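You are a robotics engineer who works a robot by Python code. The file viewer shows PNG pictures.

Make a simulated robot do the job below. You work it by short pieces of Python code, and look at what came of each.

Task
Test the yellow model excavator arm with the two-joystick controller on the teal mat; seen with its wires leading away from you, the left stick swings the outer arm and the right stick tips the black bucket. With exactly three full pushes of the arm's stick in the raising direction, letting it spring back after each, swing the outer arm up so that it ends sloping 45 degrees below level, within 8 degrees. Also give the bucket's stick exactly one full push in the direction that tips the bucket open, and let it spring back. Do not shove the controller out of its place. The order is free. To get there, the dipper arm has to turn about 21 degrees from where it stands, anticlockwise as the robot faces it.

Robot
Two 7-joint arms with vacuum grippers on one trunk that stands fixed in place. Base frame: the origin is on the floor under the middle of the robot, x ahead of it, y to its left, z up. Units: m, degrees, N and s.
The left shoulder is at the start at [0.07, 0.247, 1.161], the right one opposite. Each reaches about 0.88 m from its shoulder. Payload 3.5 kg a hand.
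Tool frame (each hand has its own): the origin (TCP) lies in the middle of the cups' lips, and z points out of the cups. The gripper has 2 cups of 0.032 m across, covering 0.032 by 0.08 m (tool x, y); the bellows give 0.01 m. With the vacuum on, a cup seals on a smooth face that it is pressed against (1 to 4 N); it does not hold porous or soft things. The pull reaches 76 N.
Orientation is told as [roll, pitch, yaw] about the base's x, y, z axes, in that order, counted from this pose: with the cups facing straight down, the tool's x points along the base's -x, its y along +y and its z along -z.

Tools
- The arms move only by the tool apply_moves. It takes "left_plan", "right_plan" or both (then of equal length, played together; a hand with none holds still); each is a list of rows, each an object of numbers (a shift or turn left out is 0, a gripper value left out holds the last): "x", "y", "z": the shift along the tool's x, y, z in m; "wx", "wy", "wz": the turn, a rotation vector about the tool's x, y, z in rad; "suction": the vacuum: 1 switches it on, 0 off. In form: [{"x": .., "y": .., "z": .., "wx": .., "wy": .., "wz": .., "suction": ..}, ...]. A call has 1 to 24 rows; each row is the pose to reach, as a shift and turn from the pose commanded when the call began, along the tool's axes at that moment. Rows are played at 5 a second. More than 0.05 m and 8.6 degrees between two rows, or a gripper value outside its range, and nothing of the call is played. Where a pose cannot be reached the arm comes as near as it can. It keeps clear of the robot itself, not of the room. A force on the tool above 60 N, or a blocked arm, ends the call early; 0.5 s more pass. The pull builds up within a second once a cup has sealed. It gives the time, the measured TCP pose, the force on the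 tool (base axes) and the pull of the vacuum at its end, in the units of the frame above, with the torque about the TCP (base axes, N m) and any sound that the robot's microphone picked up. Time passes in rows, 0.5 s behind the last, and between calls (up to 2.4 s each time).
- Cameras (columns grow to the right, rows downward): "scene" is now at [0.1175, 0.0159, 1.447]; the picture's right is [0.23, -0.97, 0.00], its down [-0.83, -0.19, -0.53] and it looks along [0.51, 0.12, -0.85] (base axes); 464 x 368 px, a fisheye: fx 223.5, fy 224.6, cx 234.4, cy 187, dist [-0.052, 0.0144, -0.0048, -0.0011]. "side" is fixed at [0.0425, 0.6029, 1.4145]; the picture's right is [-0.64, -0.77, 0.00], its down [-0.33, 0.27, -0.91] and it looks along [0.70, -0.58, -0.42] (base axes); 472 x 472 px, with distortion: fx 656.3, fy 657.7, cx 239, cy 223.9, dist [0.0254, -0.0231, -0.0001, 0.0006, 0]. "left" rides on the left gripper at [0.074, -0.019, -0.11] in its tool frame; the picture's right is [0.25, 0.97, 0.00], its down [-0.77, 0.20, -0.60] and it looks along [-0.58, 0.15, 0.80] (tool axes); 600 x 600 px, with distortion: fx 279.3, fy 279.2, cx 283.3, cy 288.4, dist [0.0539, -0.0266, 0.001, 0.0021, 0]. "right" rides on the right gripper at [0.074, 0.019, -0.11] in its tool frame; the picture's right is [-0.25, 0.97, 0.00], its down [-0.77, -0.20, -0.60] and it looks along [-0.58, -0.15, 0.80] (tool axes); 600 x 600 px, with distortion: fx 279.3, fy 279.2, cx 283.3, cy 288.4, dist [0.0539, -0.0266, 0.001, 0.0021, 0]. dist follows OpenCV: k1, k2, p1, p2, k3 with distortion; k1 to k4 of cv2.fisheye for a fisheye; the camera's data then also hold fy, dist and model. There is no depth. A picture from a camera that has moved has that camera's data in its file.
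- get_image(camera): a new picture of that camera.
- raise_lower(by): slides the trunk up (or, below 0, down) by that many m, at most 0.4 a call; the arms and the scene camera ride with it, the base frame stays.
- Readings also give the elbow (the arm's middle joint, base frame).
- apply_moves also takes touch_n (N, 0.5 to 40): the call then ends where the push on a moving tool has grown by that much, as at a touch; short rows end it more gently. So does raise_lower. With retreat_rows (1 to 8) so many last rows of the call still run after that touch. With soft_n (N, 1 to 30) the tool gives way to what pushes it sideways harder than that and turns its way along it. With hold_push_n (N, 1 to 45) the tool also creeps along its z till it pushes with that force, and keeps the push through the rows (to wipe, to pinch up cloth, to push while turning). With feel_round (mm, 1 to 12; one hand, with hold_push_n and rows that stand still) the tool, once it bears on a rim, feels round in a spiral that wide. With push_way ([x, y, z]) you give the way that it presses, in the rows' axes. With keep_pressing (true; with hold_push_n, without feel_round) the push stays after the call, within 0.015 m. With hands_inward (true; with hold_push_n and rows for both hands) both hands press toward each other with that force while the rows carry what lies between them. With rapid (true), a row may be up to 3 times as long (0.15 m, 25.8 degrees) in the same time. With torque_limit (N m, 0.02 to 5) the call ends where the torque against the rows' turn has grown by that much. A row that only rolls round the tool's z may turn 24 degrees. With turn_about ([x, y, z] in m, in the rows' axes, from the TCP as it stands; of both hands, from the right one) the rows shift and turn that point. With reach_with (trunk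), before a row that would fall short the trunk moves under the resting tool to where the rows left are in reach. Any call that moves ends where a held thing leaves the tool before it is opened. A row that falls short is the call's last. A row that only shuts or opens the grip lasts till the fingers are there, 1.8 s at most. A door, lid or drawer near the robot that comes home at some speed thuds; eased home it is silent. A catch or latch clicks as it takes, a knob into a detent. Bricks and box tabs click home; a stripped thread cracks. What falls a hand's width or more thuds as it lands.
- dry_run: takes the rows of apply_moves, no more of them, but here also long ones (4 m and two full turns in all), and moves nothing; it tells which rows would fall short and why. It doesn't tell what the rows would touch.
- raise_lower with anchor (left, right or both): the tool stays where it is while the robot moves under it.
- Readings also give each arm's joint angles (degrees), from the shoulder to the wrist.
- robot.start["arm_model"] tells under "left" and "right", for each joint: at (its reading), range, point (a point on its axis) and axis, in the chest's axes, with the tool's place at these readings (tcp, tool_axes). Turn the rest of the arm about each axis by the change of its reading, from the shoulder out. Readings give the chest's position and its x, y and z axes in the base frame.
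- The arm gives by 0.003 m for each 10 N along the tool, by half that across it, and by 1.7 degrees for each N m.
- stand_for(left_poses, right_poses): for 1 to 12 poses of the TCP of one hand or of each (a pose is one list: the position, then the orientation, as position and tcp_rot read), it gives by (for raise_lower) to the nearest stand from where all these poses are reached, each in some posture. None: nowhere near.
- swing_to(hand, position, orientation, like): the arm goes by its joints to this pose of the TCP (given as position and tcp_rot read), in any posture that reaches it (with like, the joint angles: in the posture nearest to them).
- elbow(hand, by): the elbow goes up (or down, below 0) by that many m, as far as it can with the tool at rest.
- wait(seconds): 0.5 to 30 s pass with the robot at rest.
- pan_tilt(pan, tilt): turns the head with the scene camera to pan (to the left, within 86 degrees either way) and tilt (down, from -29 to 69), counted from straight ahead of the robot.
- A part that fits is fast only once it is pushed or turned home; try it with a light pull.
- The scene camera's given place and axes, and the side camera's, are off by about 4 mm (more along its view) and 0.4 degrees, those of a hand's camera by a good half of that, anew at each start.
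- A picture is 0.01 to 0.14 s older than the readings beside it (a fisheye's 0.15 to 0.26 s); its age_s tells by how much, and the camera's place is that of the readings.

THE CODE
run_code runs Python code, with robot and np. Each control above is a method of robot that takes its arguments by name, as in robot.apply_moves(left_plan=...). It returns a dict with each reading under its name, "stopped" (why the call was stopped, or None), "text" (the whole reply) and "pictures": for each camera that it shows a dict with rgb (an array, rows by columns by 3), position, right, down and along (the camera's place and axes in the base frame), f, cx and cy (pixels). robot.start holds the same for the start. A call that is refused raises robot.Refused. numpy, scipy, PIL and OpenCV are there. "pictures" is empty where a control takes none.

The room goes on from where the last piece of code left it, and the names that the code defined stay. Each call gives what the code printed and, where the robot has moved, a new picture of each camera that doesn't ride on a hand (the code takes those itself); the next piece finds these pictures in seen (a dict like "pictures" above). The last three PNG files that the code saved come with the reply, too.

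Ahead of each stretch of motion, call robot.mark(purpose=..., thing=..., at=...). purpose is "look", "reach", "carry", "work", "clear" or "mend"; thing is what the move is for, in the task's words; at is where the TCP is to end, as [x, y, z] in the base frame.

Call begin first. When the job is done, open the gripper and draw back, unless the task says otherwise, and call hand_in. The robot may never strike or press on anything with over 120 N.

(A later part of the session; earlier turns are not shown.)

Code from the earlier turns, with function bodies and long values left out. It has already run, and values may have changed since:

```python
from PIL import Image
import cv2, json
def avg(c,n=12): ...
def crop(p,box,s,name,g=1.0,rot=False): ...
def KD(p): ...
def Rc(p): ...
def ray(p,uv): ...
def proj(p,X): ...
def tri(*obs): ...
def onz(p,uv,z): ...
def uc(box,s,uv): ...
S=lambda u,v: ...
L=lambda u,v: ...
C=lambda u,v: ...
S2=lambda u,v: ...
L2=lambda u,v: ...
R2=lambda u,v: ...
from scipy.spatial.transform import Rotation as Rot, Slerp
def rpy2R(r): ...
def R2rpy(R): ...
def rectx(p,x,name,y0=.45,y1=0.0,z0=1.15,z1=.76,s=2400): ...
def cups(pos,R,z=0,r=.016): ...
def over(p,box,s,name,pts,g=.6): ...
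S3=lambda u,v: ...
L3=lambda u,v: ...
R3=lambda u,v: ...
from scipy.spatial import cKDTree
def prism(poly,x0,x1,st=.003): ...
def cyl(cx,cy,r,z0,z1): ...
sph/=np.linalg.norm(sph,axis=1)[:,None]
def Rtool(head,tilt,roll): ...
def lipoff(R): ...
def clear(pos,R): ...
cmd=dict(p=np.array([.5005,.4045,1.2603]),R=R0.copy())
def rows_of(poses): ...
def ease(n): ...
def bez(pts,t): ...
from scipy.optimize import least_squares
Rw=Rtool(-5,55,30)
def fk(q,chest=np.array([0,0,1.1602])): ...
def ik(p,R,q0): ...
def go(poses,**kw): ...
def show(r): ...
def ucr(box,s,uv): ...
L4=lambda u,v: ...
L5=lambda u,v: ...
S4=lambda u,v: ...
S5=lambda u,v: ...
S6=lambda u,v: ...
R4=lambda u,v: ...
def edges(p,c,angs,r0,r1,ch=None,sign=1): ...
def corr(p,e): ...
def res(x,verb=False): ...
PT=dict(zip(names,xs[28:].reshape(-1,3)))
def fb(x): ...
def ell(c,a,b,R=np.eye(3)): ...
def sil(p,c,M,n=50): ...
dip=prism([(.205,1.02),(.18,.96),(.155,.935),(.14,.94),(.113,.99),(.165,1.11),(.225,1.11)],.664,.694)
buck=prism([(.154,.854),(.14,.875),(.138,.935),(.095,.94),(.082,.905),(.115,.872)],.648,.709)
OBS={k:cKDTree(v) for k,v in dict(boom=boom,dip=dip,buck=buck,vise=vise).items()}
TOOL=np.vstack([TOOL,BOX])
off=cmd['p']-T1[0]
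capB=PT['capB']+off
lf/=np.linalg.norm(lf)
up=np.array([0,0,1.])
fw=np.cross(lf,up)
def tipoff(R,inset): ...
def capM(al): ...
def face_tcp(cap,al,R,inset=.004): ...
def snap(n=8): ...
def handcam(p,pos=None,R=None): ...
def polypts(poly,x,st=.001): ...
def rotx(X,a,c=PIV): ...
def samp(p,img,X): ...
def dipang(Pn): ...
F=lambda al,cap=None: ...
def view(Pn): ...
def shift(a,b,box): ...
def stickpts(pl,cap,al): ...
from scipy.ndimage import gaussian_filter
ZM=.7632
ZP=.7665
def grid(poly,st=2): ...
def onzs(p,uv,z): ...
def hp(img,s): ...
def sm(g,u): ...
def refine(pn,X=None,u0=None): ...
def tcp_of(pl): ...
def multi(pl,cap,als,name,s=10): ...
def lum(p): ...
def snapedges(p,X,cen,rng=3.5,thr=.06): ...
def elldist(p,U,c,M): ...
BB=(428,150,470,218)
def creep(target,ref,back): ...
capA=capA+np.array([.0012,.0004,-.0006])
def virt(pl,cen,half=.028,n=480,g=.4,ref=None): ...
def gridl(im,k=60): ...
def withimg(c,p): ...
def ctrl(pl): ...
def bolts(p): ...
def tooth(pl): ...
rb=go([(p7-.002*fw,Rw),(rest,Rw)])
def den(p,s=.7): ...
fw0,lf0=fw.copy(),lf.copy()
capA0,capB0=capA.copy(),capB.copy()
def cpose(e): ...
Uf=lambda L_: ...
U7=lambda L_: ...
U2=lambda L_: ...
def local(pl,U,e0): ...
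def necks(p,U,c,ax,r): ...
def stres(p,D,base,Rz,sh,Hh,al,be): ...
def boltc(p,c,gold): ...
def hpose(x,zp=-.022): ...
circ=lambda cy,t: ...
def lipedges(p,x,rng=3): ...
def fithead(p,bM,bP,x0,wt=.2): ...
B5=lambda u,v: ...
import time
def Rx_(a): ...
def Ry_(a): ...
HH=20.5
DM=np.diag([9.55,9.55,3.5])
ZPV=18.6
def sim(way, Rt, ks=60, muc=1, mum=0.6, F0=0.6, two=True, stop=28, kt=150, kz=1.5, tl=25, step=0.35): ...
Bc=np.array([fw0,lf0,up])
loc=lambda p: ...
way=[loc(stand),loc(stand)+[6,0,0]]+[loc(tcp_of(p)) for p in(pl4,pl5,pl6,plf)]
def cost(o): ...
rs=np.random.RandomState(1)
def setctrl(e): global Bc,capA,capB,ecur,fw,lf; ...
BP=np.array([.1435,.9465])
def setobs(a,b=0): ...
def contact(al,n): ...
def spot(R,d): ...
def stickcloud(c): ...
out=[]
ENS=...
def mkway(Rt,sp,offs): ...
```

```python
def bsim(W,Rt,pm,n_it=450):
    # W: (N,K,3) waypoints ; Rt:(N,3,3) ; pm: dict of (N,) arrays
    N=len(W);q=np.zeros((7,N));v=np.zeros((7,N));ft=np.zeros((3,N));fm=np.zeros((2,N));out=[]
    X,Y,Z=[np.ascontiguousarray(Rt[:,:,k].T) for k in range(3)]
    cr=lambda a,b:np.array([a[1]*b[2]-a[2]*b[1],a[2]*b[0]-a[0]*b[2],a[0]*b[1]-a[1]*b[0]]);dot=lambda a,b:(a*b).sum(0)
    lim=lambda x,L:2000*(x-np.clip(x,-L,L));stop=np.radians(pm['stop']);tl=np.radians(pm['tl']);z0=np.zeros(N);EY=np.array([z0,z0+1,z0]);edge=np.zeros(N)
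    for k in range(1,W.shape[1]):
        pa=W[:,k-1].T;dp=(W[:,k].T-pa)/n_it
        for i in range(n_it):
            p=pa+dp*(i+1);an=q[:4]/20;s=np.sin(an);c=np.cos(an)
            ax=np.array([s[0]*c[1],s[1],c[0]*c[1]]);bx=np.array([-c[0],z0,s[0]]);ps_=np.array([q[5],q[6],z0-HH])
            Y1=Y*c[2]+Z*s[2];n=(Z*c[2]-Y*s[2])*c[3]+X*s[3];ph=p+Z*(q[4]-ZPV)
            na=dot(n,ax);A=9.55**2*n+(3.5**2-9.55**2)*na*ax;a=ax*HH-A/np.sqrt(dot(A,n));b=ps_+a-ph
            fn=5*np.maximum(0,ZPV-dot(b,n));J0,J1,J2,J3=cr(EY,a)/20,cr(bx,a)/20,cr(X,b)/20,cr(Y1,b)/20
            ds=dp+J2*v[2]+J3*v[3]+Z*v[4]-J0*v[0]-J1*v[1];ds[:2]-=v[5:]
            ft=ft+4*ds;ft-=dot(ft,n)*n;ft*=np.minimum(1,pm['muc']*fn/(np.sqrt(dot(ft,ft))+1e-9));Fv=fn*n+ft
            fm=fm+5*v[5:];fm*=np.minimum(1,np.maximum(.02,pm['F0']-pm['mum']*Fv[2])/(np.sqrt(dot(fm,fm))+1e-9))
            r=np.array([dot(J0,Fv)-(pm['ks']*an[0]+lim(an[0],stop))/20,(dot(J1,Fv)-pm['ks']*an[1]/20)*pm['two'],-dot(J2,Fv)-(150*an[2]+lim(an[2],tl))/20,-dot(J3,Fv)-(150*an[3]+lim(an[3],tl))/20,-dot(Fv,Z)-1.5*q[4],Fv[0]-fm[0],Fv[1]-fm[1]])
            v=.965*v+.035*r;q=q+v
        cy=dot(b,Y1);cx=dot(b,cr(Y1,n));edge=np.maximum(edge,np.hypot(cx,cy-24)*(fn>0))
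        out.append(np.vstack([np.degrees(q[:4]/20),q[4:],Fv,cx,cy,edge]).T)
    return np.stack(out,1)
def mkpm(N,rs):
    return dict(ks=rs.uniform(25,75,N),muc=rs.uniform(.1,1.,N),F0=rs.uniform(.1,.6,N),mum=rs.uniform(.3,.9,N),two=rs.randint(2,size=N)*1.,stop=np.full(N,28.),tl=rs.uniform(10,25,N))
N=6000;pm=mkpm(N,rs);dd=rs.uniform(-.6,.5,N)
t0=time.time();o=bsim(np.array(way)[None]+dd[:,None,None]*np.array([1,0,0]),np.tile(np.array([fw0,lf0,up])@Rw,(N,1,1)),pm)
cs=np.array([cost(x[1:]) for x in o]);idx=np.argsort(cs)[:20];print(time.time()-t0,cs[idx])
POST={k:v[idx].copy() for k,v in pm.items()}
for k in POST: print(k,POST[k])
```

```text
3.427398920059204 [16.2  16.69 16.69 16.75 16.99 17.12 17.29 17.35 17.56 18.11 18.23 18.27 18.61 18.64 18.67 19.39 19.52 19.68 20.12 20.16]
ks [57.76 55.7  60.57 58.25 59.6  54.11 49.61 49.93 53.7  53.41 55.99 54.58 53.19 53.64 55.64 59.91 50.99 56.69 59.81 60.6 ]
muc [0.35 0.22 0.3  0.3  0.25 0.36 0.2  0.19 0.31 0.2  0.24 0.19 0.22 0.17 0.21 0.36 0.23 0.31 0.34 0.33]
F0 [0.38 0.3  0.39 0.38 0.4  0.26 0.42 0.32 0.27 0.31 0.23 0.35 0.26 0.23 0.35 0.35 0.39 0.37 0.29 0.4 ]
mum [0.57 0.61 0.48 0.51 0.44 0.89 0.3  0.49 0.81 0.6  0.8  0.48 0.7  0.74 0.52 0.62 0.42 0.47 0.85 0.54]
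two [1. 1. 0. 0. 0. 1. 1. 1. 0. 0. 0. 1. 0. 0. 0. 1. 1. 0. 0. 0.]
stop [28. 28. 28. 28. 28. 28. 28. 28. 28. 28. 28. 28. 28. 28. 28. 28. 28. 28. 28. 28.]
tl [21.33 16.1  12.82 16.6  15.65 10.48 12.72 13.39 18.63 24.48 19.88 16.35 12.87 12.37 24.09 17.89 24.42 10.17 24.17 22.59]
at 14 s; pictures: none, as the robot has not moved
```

```python
POST['muc'][[3,8,13,18]]=[.6,.8,1.,.7]; POST['stop']=np.tile([25.,28,30,22],5); M=20
ERR=np.random.RandomState(3).randn(M,3)*.5
def evalp(Xp,ori):
    Rt=Bc@Rtool(*ori);K=len(Xp);W=np.zeros((K,6,3))
    for i,x in enumerate(Xp):
        L_=x[2];offs=[(L_*(j+1)/4,x[7]*((j+1)/4),x[3+j]) for j in range(4)];W[i]=mkway(Rt,x[:2],offs+offs[-1:])
    Wb=(W[:,None]+ERR[None,:,None,:]).reshape(K*M,6,3);o=bsim(Wb,np.tile(Rt,(K*M,1,1)),{k:np.tile(v,K) for k,v in POST.items()},250)[:,-1].reshape(K,M,-1)
    c=np.maximum(0,POST['stop']+.2-o[...,0])*.6+np.hypot(o[...,5],o[...,6])+np.maximum(0,o[...,12]-12.5)*1.5+np.maximum(0,-o[...,9]-3)*1+.03*np.abs(o[...,1])
    return c.mean(1),o
BEST={}
for ori in[(-7,42,40),(-10,45,45),(-10,48,58)]:
    mu=np.array([3,14,16,.8,.8,.3,0,0.]);sg=np.array([2.5,1.5,1.5,.6,.6,.6,.8,1.5]);t0=time.time()
    for it in range(9):
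        Xp=mu+sg*rs.randn(80,8);c,o=evalp(Xp,ori);el=Xp[np.argsort(c)[:12]];mu=el.mean(0);sg=.6*el.std(0)+.4*sg*.9
    c,o=evalp(mu[None],ori);BEST[ori]=mu;print(ori,mu,c,time.time()-t0);print(o[0][:10])
```

```text
(-7, 42, 40) [ 5.67 13.73 19.63  0.95  0.63  0.15 -1.15 -0.65] [0.67] 5.345846652984619
[[ 25.26   0.26 -18.06   3.99  -1.59   0.27   0.05   1.35   0.24  -1.99   6.63  15.19  11.4 ]
 [ 27.93   3.3  -13.99   1.37  -1.52   0.19   0.07   0.94   0.35  -2.17   5.39  14.88  11.25]
 [ 29.84   0.   -13.08   1.08  -1.81   0.2    0.05   1.02   0.26  -2.72   6.32  15.22  11.09]
 [ 22.25   0.   -16.68   1.74  -1.51   0.89  -0.04   1.31  -0.04  -1.96   6.95  15.35  11.09]
 [ 25.28   0.   -15.91   4.28  -1.87   0.8    0.18   1.4    0.32  -2.5    6.49  14.94  12.11]
 [ 29.06  -2.05 -11.77   4.44  -2.48   0.5    0.03   2.49   0.13  -2.87   4.91  15.3   11.63]
 [ 30.01   5.49 -12.45   0.34  -1.31   1.83   0.6    0.89   0.33  -1.79   3.86  15.34  10.98]
 [ 22.5    9.27 -14.01   3.14  -1.98   0.37   0.11   1.48   0.47  -2.6    4.84  17.12  11.81]
 [ 25.14   0.   -16.11   1.38  -1.54   0.22   0.01   1.08   0.07  -2.17   6.96  14.98  11.39]
 [ 28.03   0.   -14.97   2.37  -1.63   0.19   0.08   0.93   0.42  -2.38   5.96  15.07  10.97]]
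(-10, 45, 45) [ 7.25 14.49 19.49  1.13  0.8   0.66 -0.77 -0.34] [0.81] 5.165762186050415
[[ 25.3   -1.8  -17.99   5.07  -1.58   0.38   0.03   1.45   0.12  -1.95   8.09  15.38  11.82]
 [ 28.01   2.85 -13.55   2.48  -1.52   0.19   0.06   0.97   0.3   -2.21   6.57  15.31  11.53]
 [ 28.7    0.   -13.05   2.59  -1.87   0.2    0.05   1.02   0.27  -2.91   7.34  15.86  11.41]
 [ 22.3    0.   -16.79   2.37  -1.67   0.28  -0.03   1.4   -0.15  -2.25   8.32  16.16  11.43]
 [ 25.29   0.   -15.9    5.05  -1.87   0.54   0.06   1.44   0.18  -2.54   7.83  15.47  12.44]
 [ 28.95  -3.88 -11.62   5.93  -2.4    0.48   0.01   2.38   0.05  -2.81   6.34  15.5   11.8 ]
 [ 30.02   4.34 -11.76   1.24  -1.31   2.27   0.59   0.92   0.27  -1.82   5.23  15.38  11.24]
 [ 22.52   0.41 -13.95   5.62  -2.05   1.29   0.21   1.61   0.27  -2.74   7.12  16.12  12.13]
 [ 24.71   0.   -15.43   1.76  -1.73   0.17   0.02   0.86   0.1   -2.82   8.31  15.7   11.75]
 [ 28.01   0.   -14.25   3.71  -1.65   0.18   0.09   0.92   0.45  -2.49   6.86  15.71  11.33]]
(-10, 48, 58) [ 4.46 13.82 17.73  0.62  0.86  0.49 -0.61 -2.14] [1.93] 4.864766836166382
[[ 25.27  -5.24 -16.63  -0.23  -1.9    0.28   0.04   1.42   0.18  -2.71   4.7   14.24  10.92]
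 [ 28.06   2.42 -11.2   -1.41  -1.35   0.22   0.05   1.12   0.23  -1.76   2.14  14.19  10.57]
 [ 28.11   0.   -11.98  -1.72  -1.62   0.22   0.06   1.08   0.29  -2.38   2.99  14.59  10.44]
 [ 22.17   0.   -15.17  -5.31  -1.8    0.24  -0.05   1.2   -0.26  -2.86   5.08  14.86  10.45]
 [ 25.24   0.   -15.18  -0.57  -1.75   0.63   0.09   1.39   0.22  -2.37   3.81  14.01  11.38]
 [ 28.86  -3.5  -11.25  -1.29  -2.16   0.46   0.01   2.3    0.04  -2.4    3.5   13.74  11.3 ]
 [ 13.52   0.39  -5.18  -1.12  -0.62  11.02   1.74   0.62   0.09  -0.7    0.11  13.6   10.91]
 [ 22.21   3.78 -11.59  -1.    -1.37   2.86   0.59   1.15   0.28  -1.77   2.13  14.31  11.06]
 [ 25.09   0.   -12.51  -5.56  -1.91   0.2   -0.03   0.98  -0.13  -3.29   5.06  14.7   10.59]
 [ 28.14   0.   -12.39  -0.9   -1.52   0.23   0.07   1.17   0.33  -2.05   2.52  14.42  10.37]]
at 14 s; pictures: none, as the robot has not moved
```

```python
np.set_printoptions(precision=4,suppress=True,linewidth=160)
R2_=Rtool(-8,43,42); SP=(6,14)
def tp(cap,o,R=None,sp=None):
    R=R2_ if R is None else R;sp=SP if sp is None else sp;Rt=Bc@R
    return cap+Bc.T@(contact(0,Rt[:,2])-Rt[:,0]*sp[0]-Rt[:,1]*sp[1]+np.array(o,float))*1e-3
FACE=np.vstack([cyl(0,sy*.024,r_,0,0) for sy in(1,-1) for r_ in(.003,.007,.011,.014)]); TOOL2=np.vstack([TOOL,FACE])
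def stclear(p,R): return [round(float(cKDTree(stickcloud(c)).query(p+TOOL2@R.T)[0].min()),4) for c in(capA,capB)]
standB=tp(capB,(-7,0,0))
sl=Slerp([0,1],Rot.from_matrix([cmd['R'],R2_]))
path=[(bez([cmd['p'],(cmd['p']+standB)/2-.018*fw+.004*up,standB],t),sl(min(1,t)).as_matrix()) for t in ease(7)]
for q in path: print(q[0],clear(*q),stclear(*q))
print(clear(tp(capB,(20,0,-1)),R2_),clear(tp(capA,(20,0,-1)),R2_),stclear(tp(capA,(20,0,-1)),R2_))
qq=ik(tp(capA,(20,0,-1)),R2_,np.array(rb['left_joint angles']));print(fk(qq)[2][3:])
assert min(min(stclear(*q)) for q in path)>.003 and min(min(clear(*q).values()) for q in path)>.012
robot.mark(purpose='reach',thing="the bucket's stick (right joystick)",at=[float(v) for v in standB])
r=go(path);show(r)
P8=snap(12);print(dipang(P8))
pl8=handcam(P8['left']);T_=cpose(ecur)[0]
pts=np.vstack([stickpts(pl8,capB,0),stickpts(pl8,capA,0),cups(cmd['p'],cmd['R'])]+[T_(PT[k]+off) for k in('al','ar','bl','br','nl','nr','fr')]+[rotx(np.array([PT['t0'],PT['t4']]),5.2)+off])
over(pl8,(0,50,480,450),2.6,'a.png',pts,.5)
crop(P8['scene'],(170,60,300,180),7,'b.png',.6)
crop(P8['side'],(60,280,280,460),5,'c.png',.6)
```

```text
[0.7205 0.2354 0.8164] {'boom': 0.039, 'dip': 0.07, 'buck': 0.06, 'vise': 0.07} [0.0106, 0.0161]
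[0.714  0.2327 0.8161] {'boom': 0.041, 'dip': 0.069, 'buck': 0.06, 'vise': 0.073} [0.0158, 0.0142]
[0.7058 0.2273 0.8151] {'boom': 0.045, 'dip': 0.066, 'buck': 0.06, 'vise': 0.078} [0.0213, 0.0126]
[0.6997 0.2195 0.8131] {'boom': 0.05, 'dip': 0.062, 'buck': 0.053, 'vise': 0.084} [0.0251, 0.0122]
[0.6971 0.2111 0.8107] {'boom': 0.054, 'dip': 0.055, 'buck': 0.045, 'vise': 0.09} [0.0288, 0.0091]
[0.6968 0.2051 0.8088] {'boom': 0.054, 'dip': 0.05, 'buck': 0.039, 'vise': 0.095} [0.0311, 0.0057]
[0.697  0.2024 0.8079] {'boom': 0.055, 'dip': 0.048, 'buck': 0.037, 'vise': 0.096} [0.0322, 0.0046]
{'boom': 0.045, 'dip': 0.028, 'buck': 0.024, 'vise': 0.103} {'boom': 0.003, 'dip': 0.05, 'buck': 0.031, 'vise': 0.05} [0.0005, 0.0333]
[[0.4241 0.2449 1.2154]
 [0.5817 0.2648 1.012 ]
 [0.6208 0.2579 0.9453]
 [0.6579 0.2526 0.905 ]]
{'stopped': None, 'clock': 15.8, 'left_position': [0.6976, 0.2024, 0.8083], 'left_tcp_rot': [-32.0, -30.6, 42.8], 'left_force': [-0.7, 0.3, 0.4], 'left_torque': [0.01, 0.0, -0.03], 'chest position': [-0.001, -0.0006, 1.1611]} cmd [0.697  0.2024 0.8079] [-31.9631 -30.4525  42.9148]
{'side': (5.0, 0.993), 'scene': (5.4, 0.931), 'right': (5.2, 0.986)}
at 16 s; pictures: scene, side, a.png, b.png, c.png
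```

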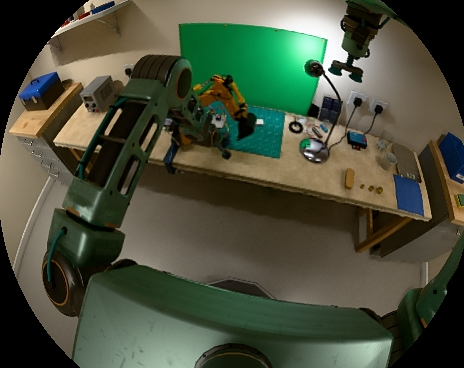

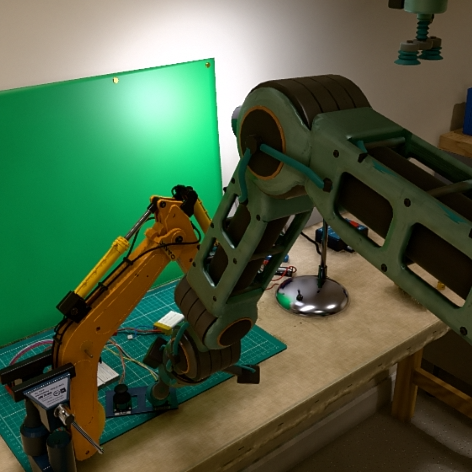

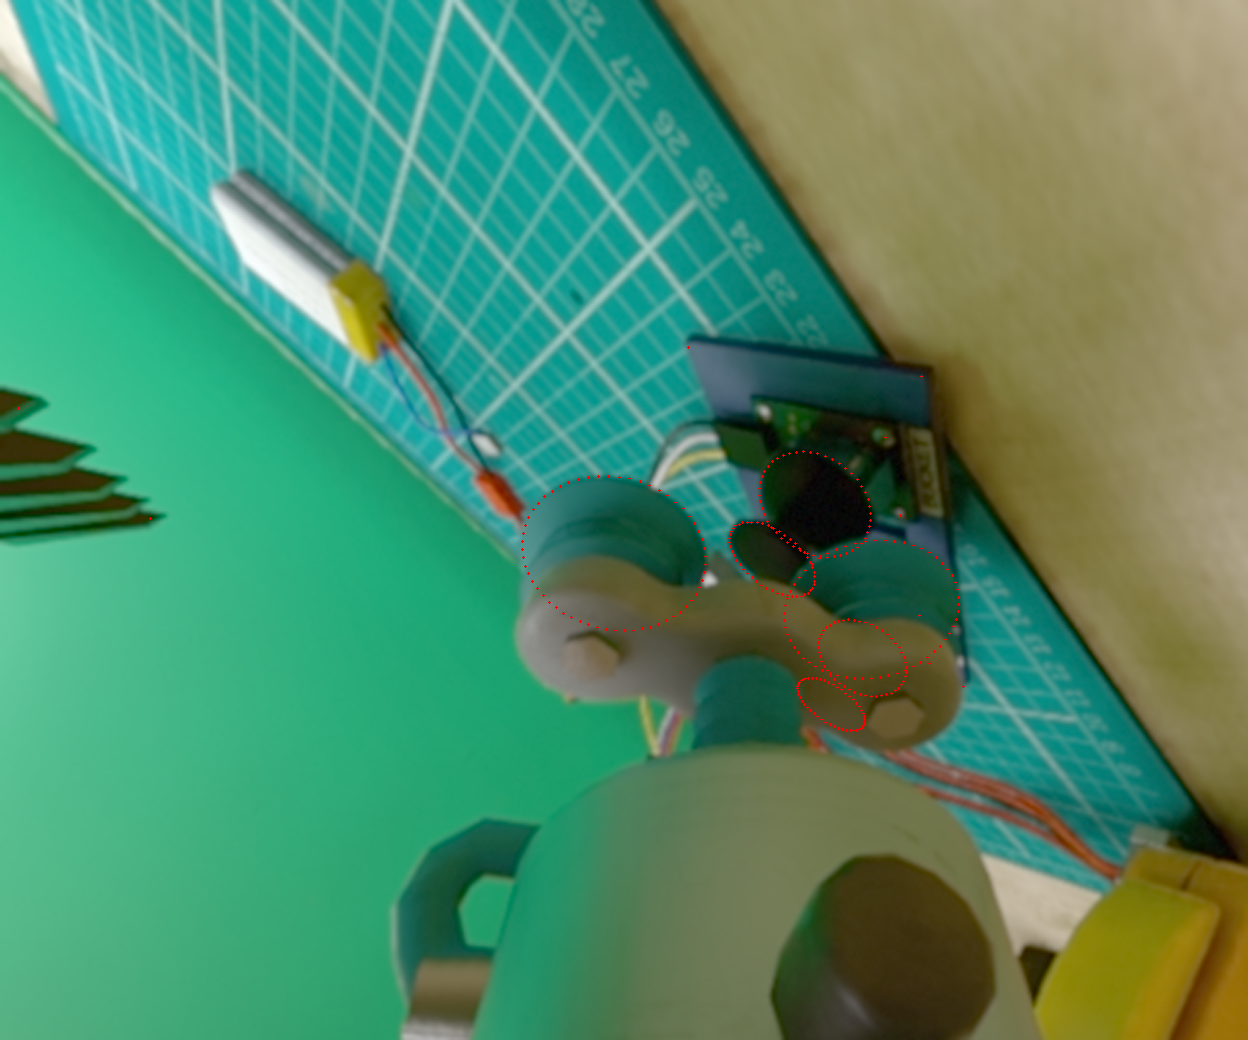

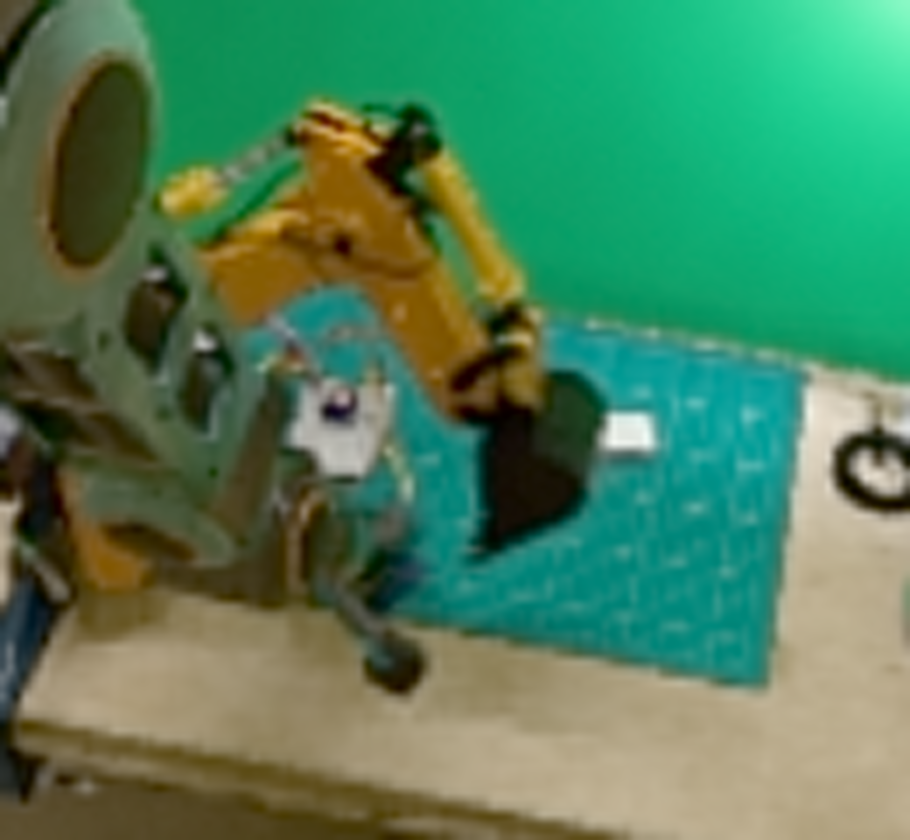

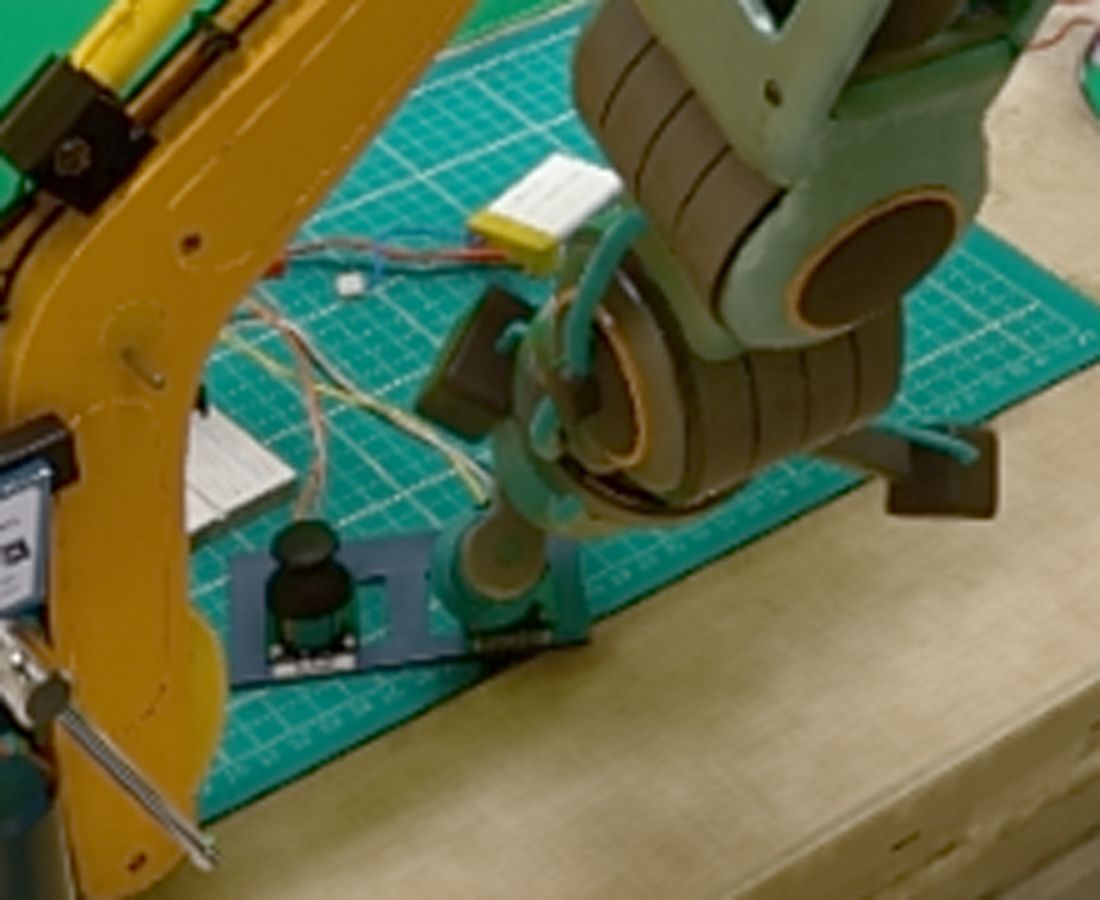

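```python
def toothY(pl):
    im=gaussian_filter(pl['rgb'][190:290,:130].astype(float),(.7,.7,0)); m=im[...,1]<85
    v,u=np.nonzero(m)
    if not len(u): return None
    o,d=ray(pl,(u.max(),190+v[u==u.max()].mean())); return (o+d*(.707-o[0])/d[0])[1]
y0=toothY(pl8);print(y0)
G=lambda o:(tp(capB,o),R2_)
robot.mark(purpose='work',thing="the bucket's stick: push in the opening direction",at=[float(v) for v in tp(capB,(19.5,0,-1))])
r=go([G((0,0,0)),G((5.8,0,1)),G((5.8,0,1))])
b1=handcam(robot.get_image(camera='left')['pictures']['left'])
dy=toothY(b1)-y0
if dy>.0007:
    r2=go([(standB,R2_)]);print('closing: let go')
elif dy<-.0007:
    r2=go([G((9.7,0,.7)),G((13,0,.45))]);print('opening: go on')
else: print('unclear');r2=r
P9=snap(2)
show(r);show(r2);print(dy,shift(P8['right'],P9['right'],BB))
pl9=handcam(P9['left']);print(toothY(pl9))
Image.fromarray(np.hstack([gridl(virt(den(p,.5),capB-.013*up,.032,n=540)) for p in(pl8,b1,pl9)])).save('a.png')
crop(P9['scene'],(170,60,300,180),7,'b.png',.6)
multi(den(pl9,.5),capB,[0,10,15,20],'c.png')
```

```text
0.135226993897369
opening: go on
{'stopped': None, 'clock': 16.6, 'left_position': [0.7091, 0.1965, 0.8098], 'left_tcp_rot': [-32.0, -30.6, 42.8], 'left_force': [-0.6, -0.5, -0.9], 'left_torque': [-0.02, -0.01, 0.02], 'chest position': [-0.0011, -0.0004, 1.1611]} cmd [0.7147 0.1931 0.8084] [-31.9631 -30.4525  42.9148]
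{'stopped': None, 'clock': 17.4, 'left_position': [0.7138, 0.1933, 0.8091], 'left_tcp_rot': [-32.0, -30.6, 42.8], 'left_force': [0.1, 0.6, 0.6], 'left_torque': [-0.02, 0.03, -0.03], 'chest position': [-0.001, -0.0004, 1.1611]} cmd [0.7147 0.1931 0.8084] [-31.9631 -30.4525  42.9148]
-0.0008710054896836072 (array([0.78, 0.47]), 0.924)
0.12329112881385952
at 18 s; pictures: scene, side, a.png, b.png, c.png
```

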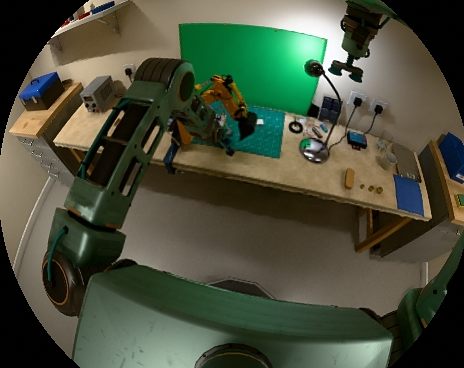

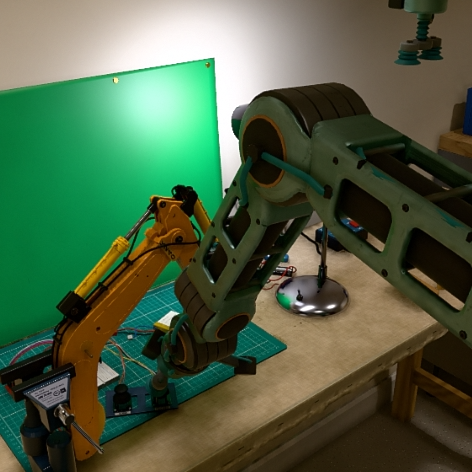

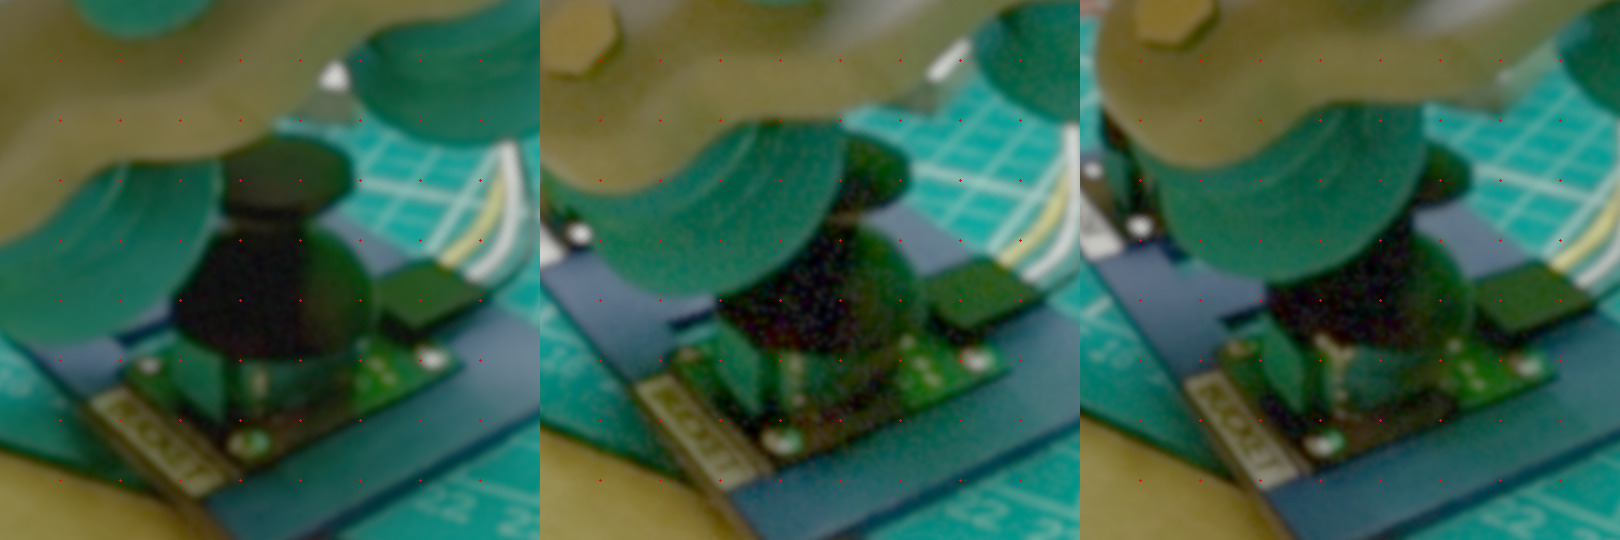

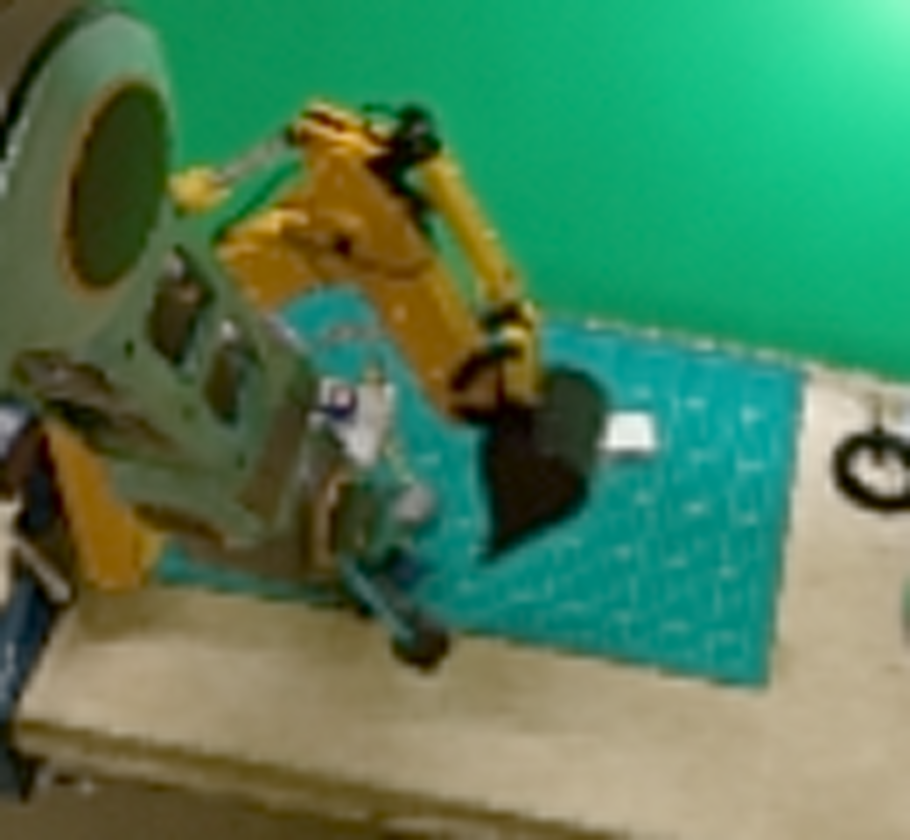

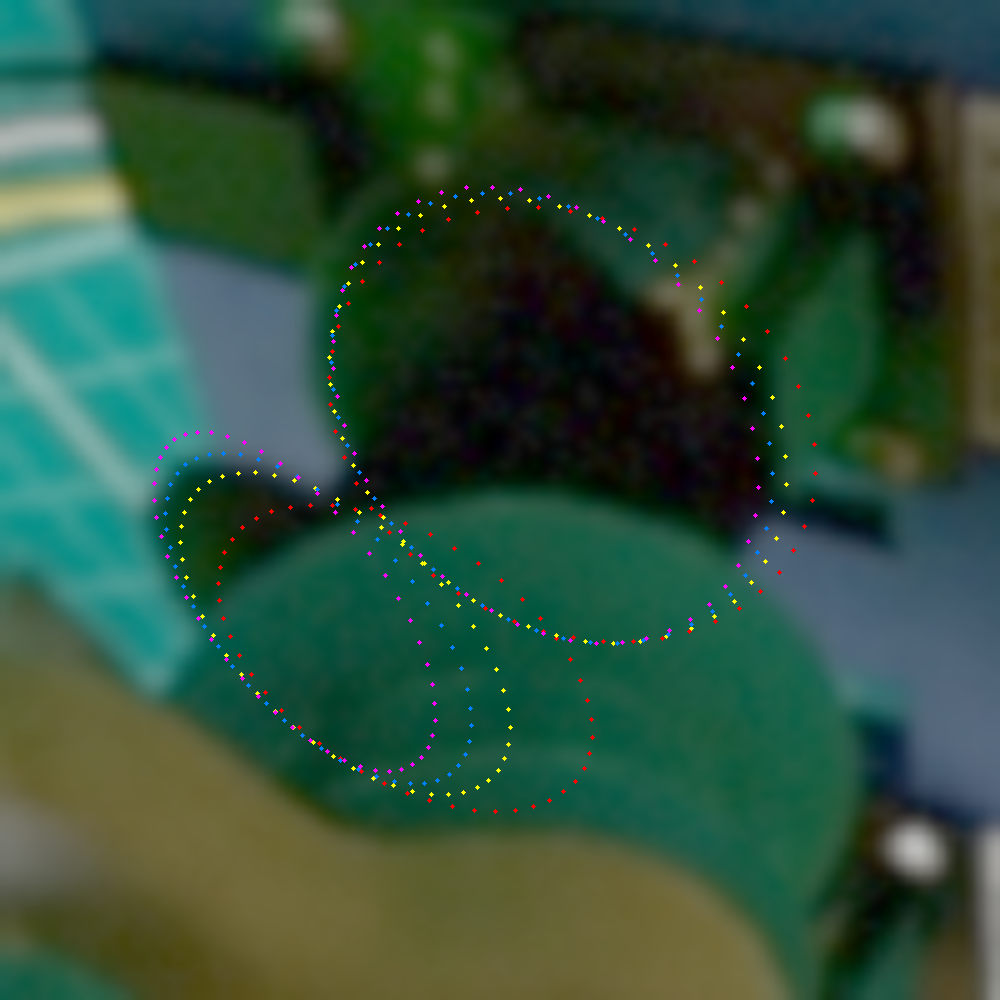

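```python
def track(refp,u0,X,pn,mode,e0=None):
    e=np.zeros(6 if mode=='cam' else 3) if e0 is None else np.array(e0,float);cen=(capA+capB)/2
    for s in(3,1.5,.8):
        a=sm(hp(refp['rgb'],s),u0);g=hp(pn['rgb'],s)
        if mode=='cam': f=lambda e:np.r_[(sm(g,proj(corr(pn,e*1e-3),X))-a)/a.std(),e/[1,1,1,4,4,4]]
        else: f=lambda e:(sm(g,proj(pn,(X-mode)@Rot.from_euler('z',e[2],degrees=True).as_matrix().T+mode+(e[0]*fw+e[1]*lf)*1e-3))-a)/a.std()
        e=least_squares(f,e,loss='soft_l1',f_scale=.4,max_nfev=20).x
    return e
V8=lambda L_:[uc((0,50),2.6,q) for q in L_]
um8=grid(V8([(300,30),(620,10),(840,300),(660,310),(640,440),(520,400),(420,250)]));XM8=onzs(pl8,um8,ZM)
up8=grid(V8([(690,335),(935,362),(945,520),(905,520),(895,420),(750,392),(720,410)]),1);XP8=onzs(pl8,up8,ZP)
def anaB(pl):
    e=track(pl8,um8,XM8,pl,'cam');p=corr(pl,e*1e-3);c=track(pl8,up8,XP8,p,tuple(capB));return p,c
CAe,CBe=9.7,3.6
def cap_edges(p,base,al,be=0,rng=3.):
    Rs=Rot.from_rotvec(lf*np.radians(al)-fw*np.radians(be)).as_matrix();c=base-HH*1e-3*up+Rs@up*HH*1e-3
    return snapedges(den(p,.5),sil(p,*ell(c,CAe*1e-3,CBe*1e-3,Rs),120),c,rng)
def cap_res(p,U,base,al,be=0):
    Rs=Rot.from_rotvec(lf*np.radians(al)-fw*np.radians(be)).as_matrix();c=base-HH*1e-3*up+Rs@up*HH*1e-3
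    return elldist(p,U,*ell(c,CAe*1e-3,CBe*1e-3,Rs))
U=cap_edges(pl8,capB,0);so=least_squares(lambda x:np.r_[cap_res(pl8,U,capB+x*1e-3,0),.3*x],np.zeros(3),loss='soft_l1',f_scale=.15);dB8=so.x*1e-3;print(len(U),so.x)
def angle(p,base,al0):
    al=al0
    for rng in(4,3,3):
        U=cap_edges(p,base,al,0,rng);so=least_squares(lambda x:cap_res(p,U,base,x[0]),[al],loss='soft_l1',f_scale=.15);al=so.x[0]
    s2=least_squares(lambda x:cap_res(p,U,base,*x),[al,0],loss='soft_l1',f_scale=.15)
    return round(al,1),len(U),round(np.std(so.fun),2),s2.x.round(1),round(np.std(s2.fun),2)
pl9b=handcam(avg('left',3))
for n,p,a0 in(('b1',b1,7),('9',pl9,12),('9b',pl9b,12)):
    q,c=anaB(p);print(n,'tcp',Bc@(tcp_of(q)-tp(capB,(0,0,0)))*1e3,'slide',c,'stick',angle(q,capB+dB8+(c[0]*fw+c[1]*lf)*1e-3,a0))
tiles=[gridl(cv2.resize(255*(den(p,.5)['rgb'][220:365,190:390]/255)**.55,None,fx=5,fy=5,interpolation=cv2.INTER_CUBIC).clip(0,255).astype(np.uint8),50) for p in(b1,pl9b)]
Image.fromarray(np.vstack(tiles)).save('a.png')
crop(avg('scene',1),(170,60,300,180),7,'b.png',.6)
```

```text
48 [ 0.1598 -0.2932 -0.5462]
b1 tcp [5.3561 0.151  0.6018] slide [-0.0346 -0.067   0.1511] stick (np.float64(4.5), 49, np.float64(0.14), array([5.1, 0.5]), np.float64(0.11))
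9 tcp [12.0829  0.4138  0.3215] slide [ 0.3118 -0.0908  0.1838] stick (np.float64(9.5), 45, np.float64(0.36), array([11.9,  2.5]), np.float64(0.1))
9b tcp [12.0765  0.4137  0.3206] slide [ 0.2923 -0.0868  0.186 ] stick (np.float64(9.5), 46, np.float64(0.34), array([11.9,  2.4]), np.float64(0.1))
at 18 s; pictures: a.png, b.png
```

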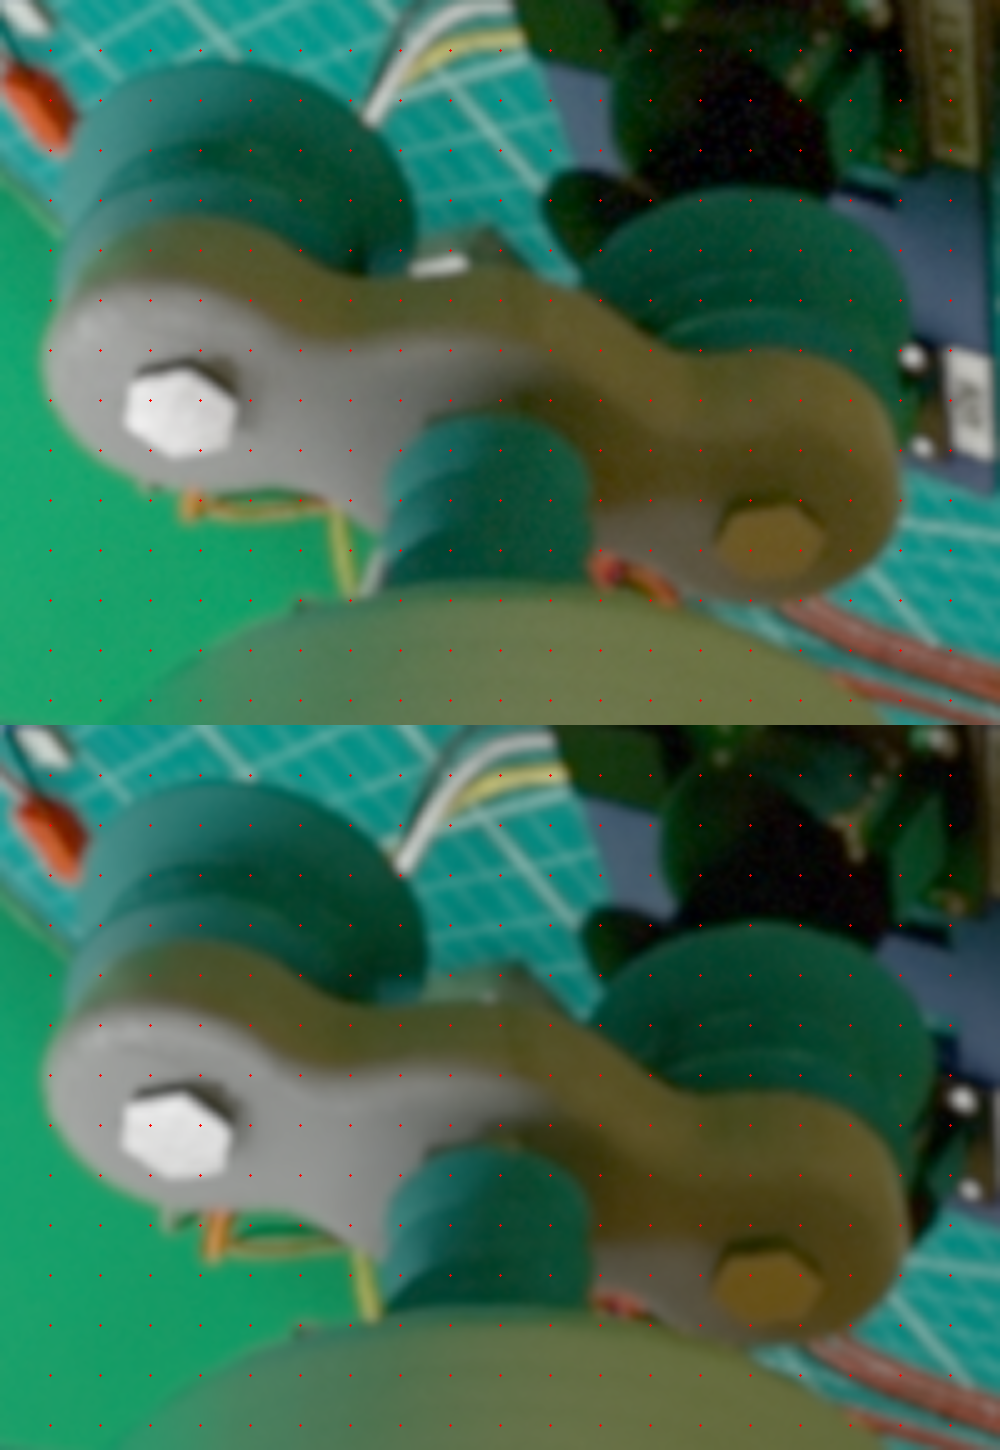

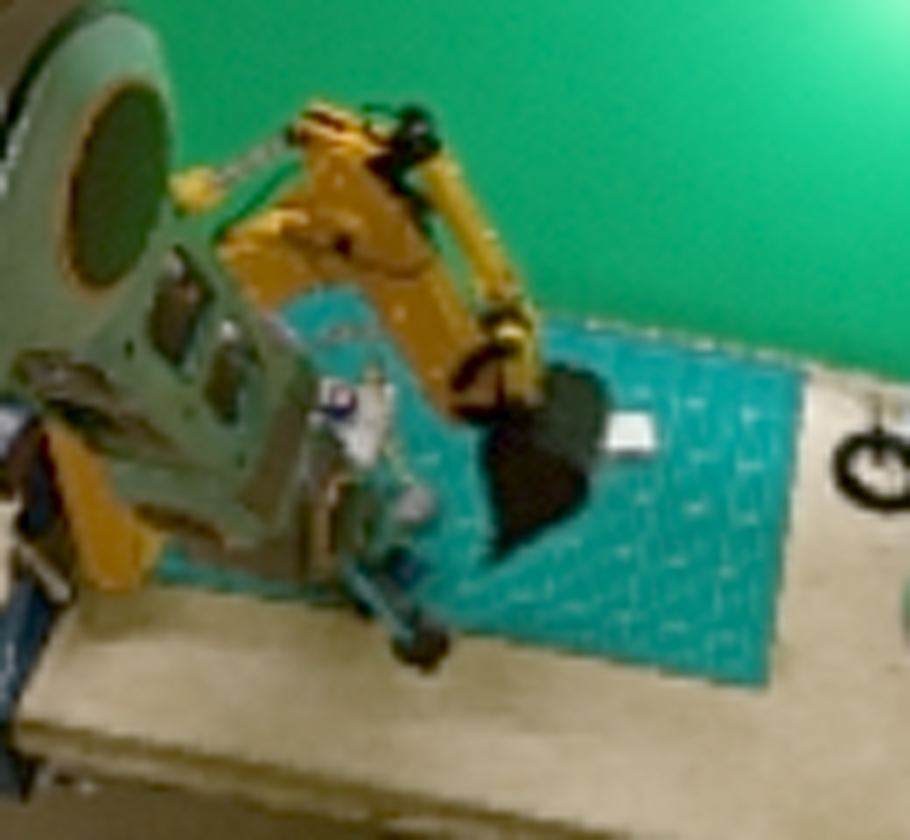

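```python
print(fithead(b1,B5(181,413),B5(771,540),[-2,0,0,0,0,0]),fithead(pl9b,B5(177,1136-725),B5(767,1287-725),[-5,0,0,0,0,-1]))
r=go([G((15.5,0,0)),G((18,0,-.5))]);show(r)
pl10=handcam(avg('left',4));q,c=anaB(pl10)
print('tcp',Bc@(tcp_of(q)-tp(capB,(0,0,0)))*1e3,'slide',c,'stick',angle(q,capB+dB8+(c[0]*fw+c[1]*lf)*1e-3,15),toothY(pl9b),toothY(q))
Image.fromarray(np.hstack([gridl(virt(den(p,.5),capB-.013*up,.032,n=540)) for p in(pl8,anaB(pl9b)[0],q)])).save('a.png')
def headimg(p,name): Image.fromarray(gridl(cv2.resize(255*(den(p,.5)['rgb'][220:365,190:390]/255)**.55,None,fx=5,fy=5,interpolation=cv2.INTER_CUBIC).clip(0,255).astype(np.uint8),50)).save(name)
headimg(pl10,'b.png')
multi(den(q,.5),capB+dB8+(c[0]*fw+c[1]*lf)*1e-3,[10,15,20,25],'c.png')
```

```text
(array([-1.8313,  2.359 , -0.4387,  0.1328, -0.1819, -0.1241]), np.float64(0.5111560987604329)) (array([-4.4469,  4.0217,  0.2216, -0.068 , -0.2996, -0.9842]), np.float64(0.3535707814938995))
{'stopped': None, 'clock': 18.7, 'left_position': [0.7183, 0.1911, 0.8083], 'left_tcp_rot': [-32.0, -30.6, 42.8], 'left_force': [-1.0, 0.3, 0.2], 'left_torque': [0.0, 0.04, -0.02], 'chest position': [-0.0013, -0.0004, 1.1611]} cmd [0.7191 0.1907 0.8074] [-31.9631 -30.4525  42.9148]
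tcp [17.1261  0.098  -0.7275] slide [ 1.5917 -0.5323  1.2467] stick (np.float64(10.3), 40, np.float64(0.52), array([14. ,  3.9]), np.float64(0.12)) 0.12314736694807332 0.12345982958667412
at 19 s; pictures: scene, side, a.png, b.png, c.png
```

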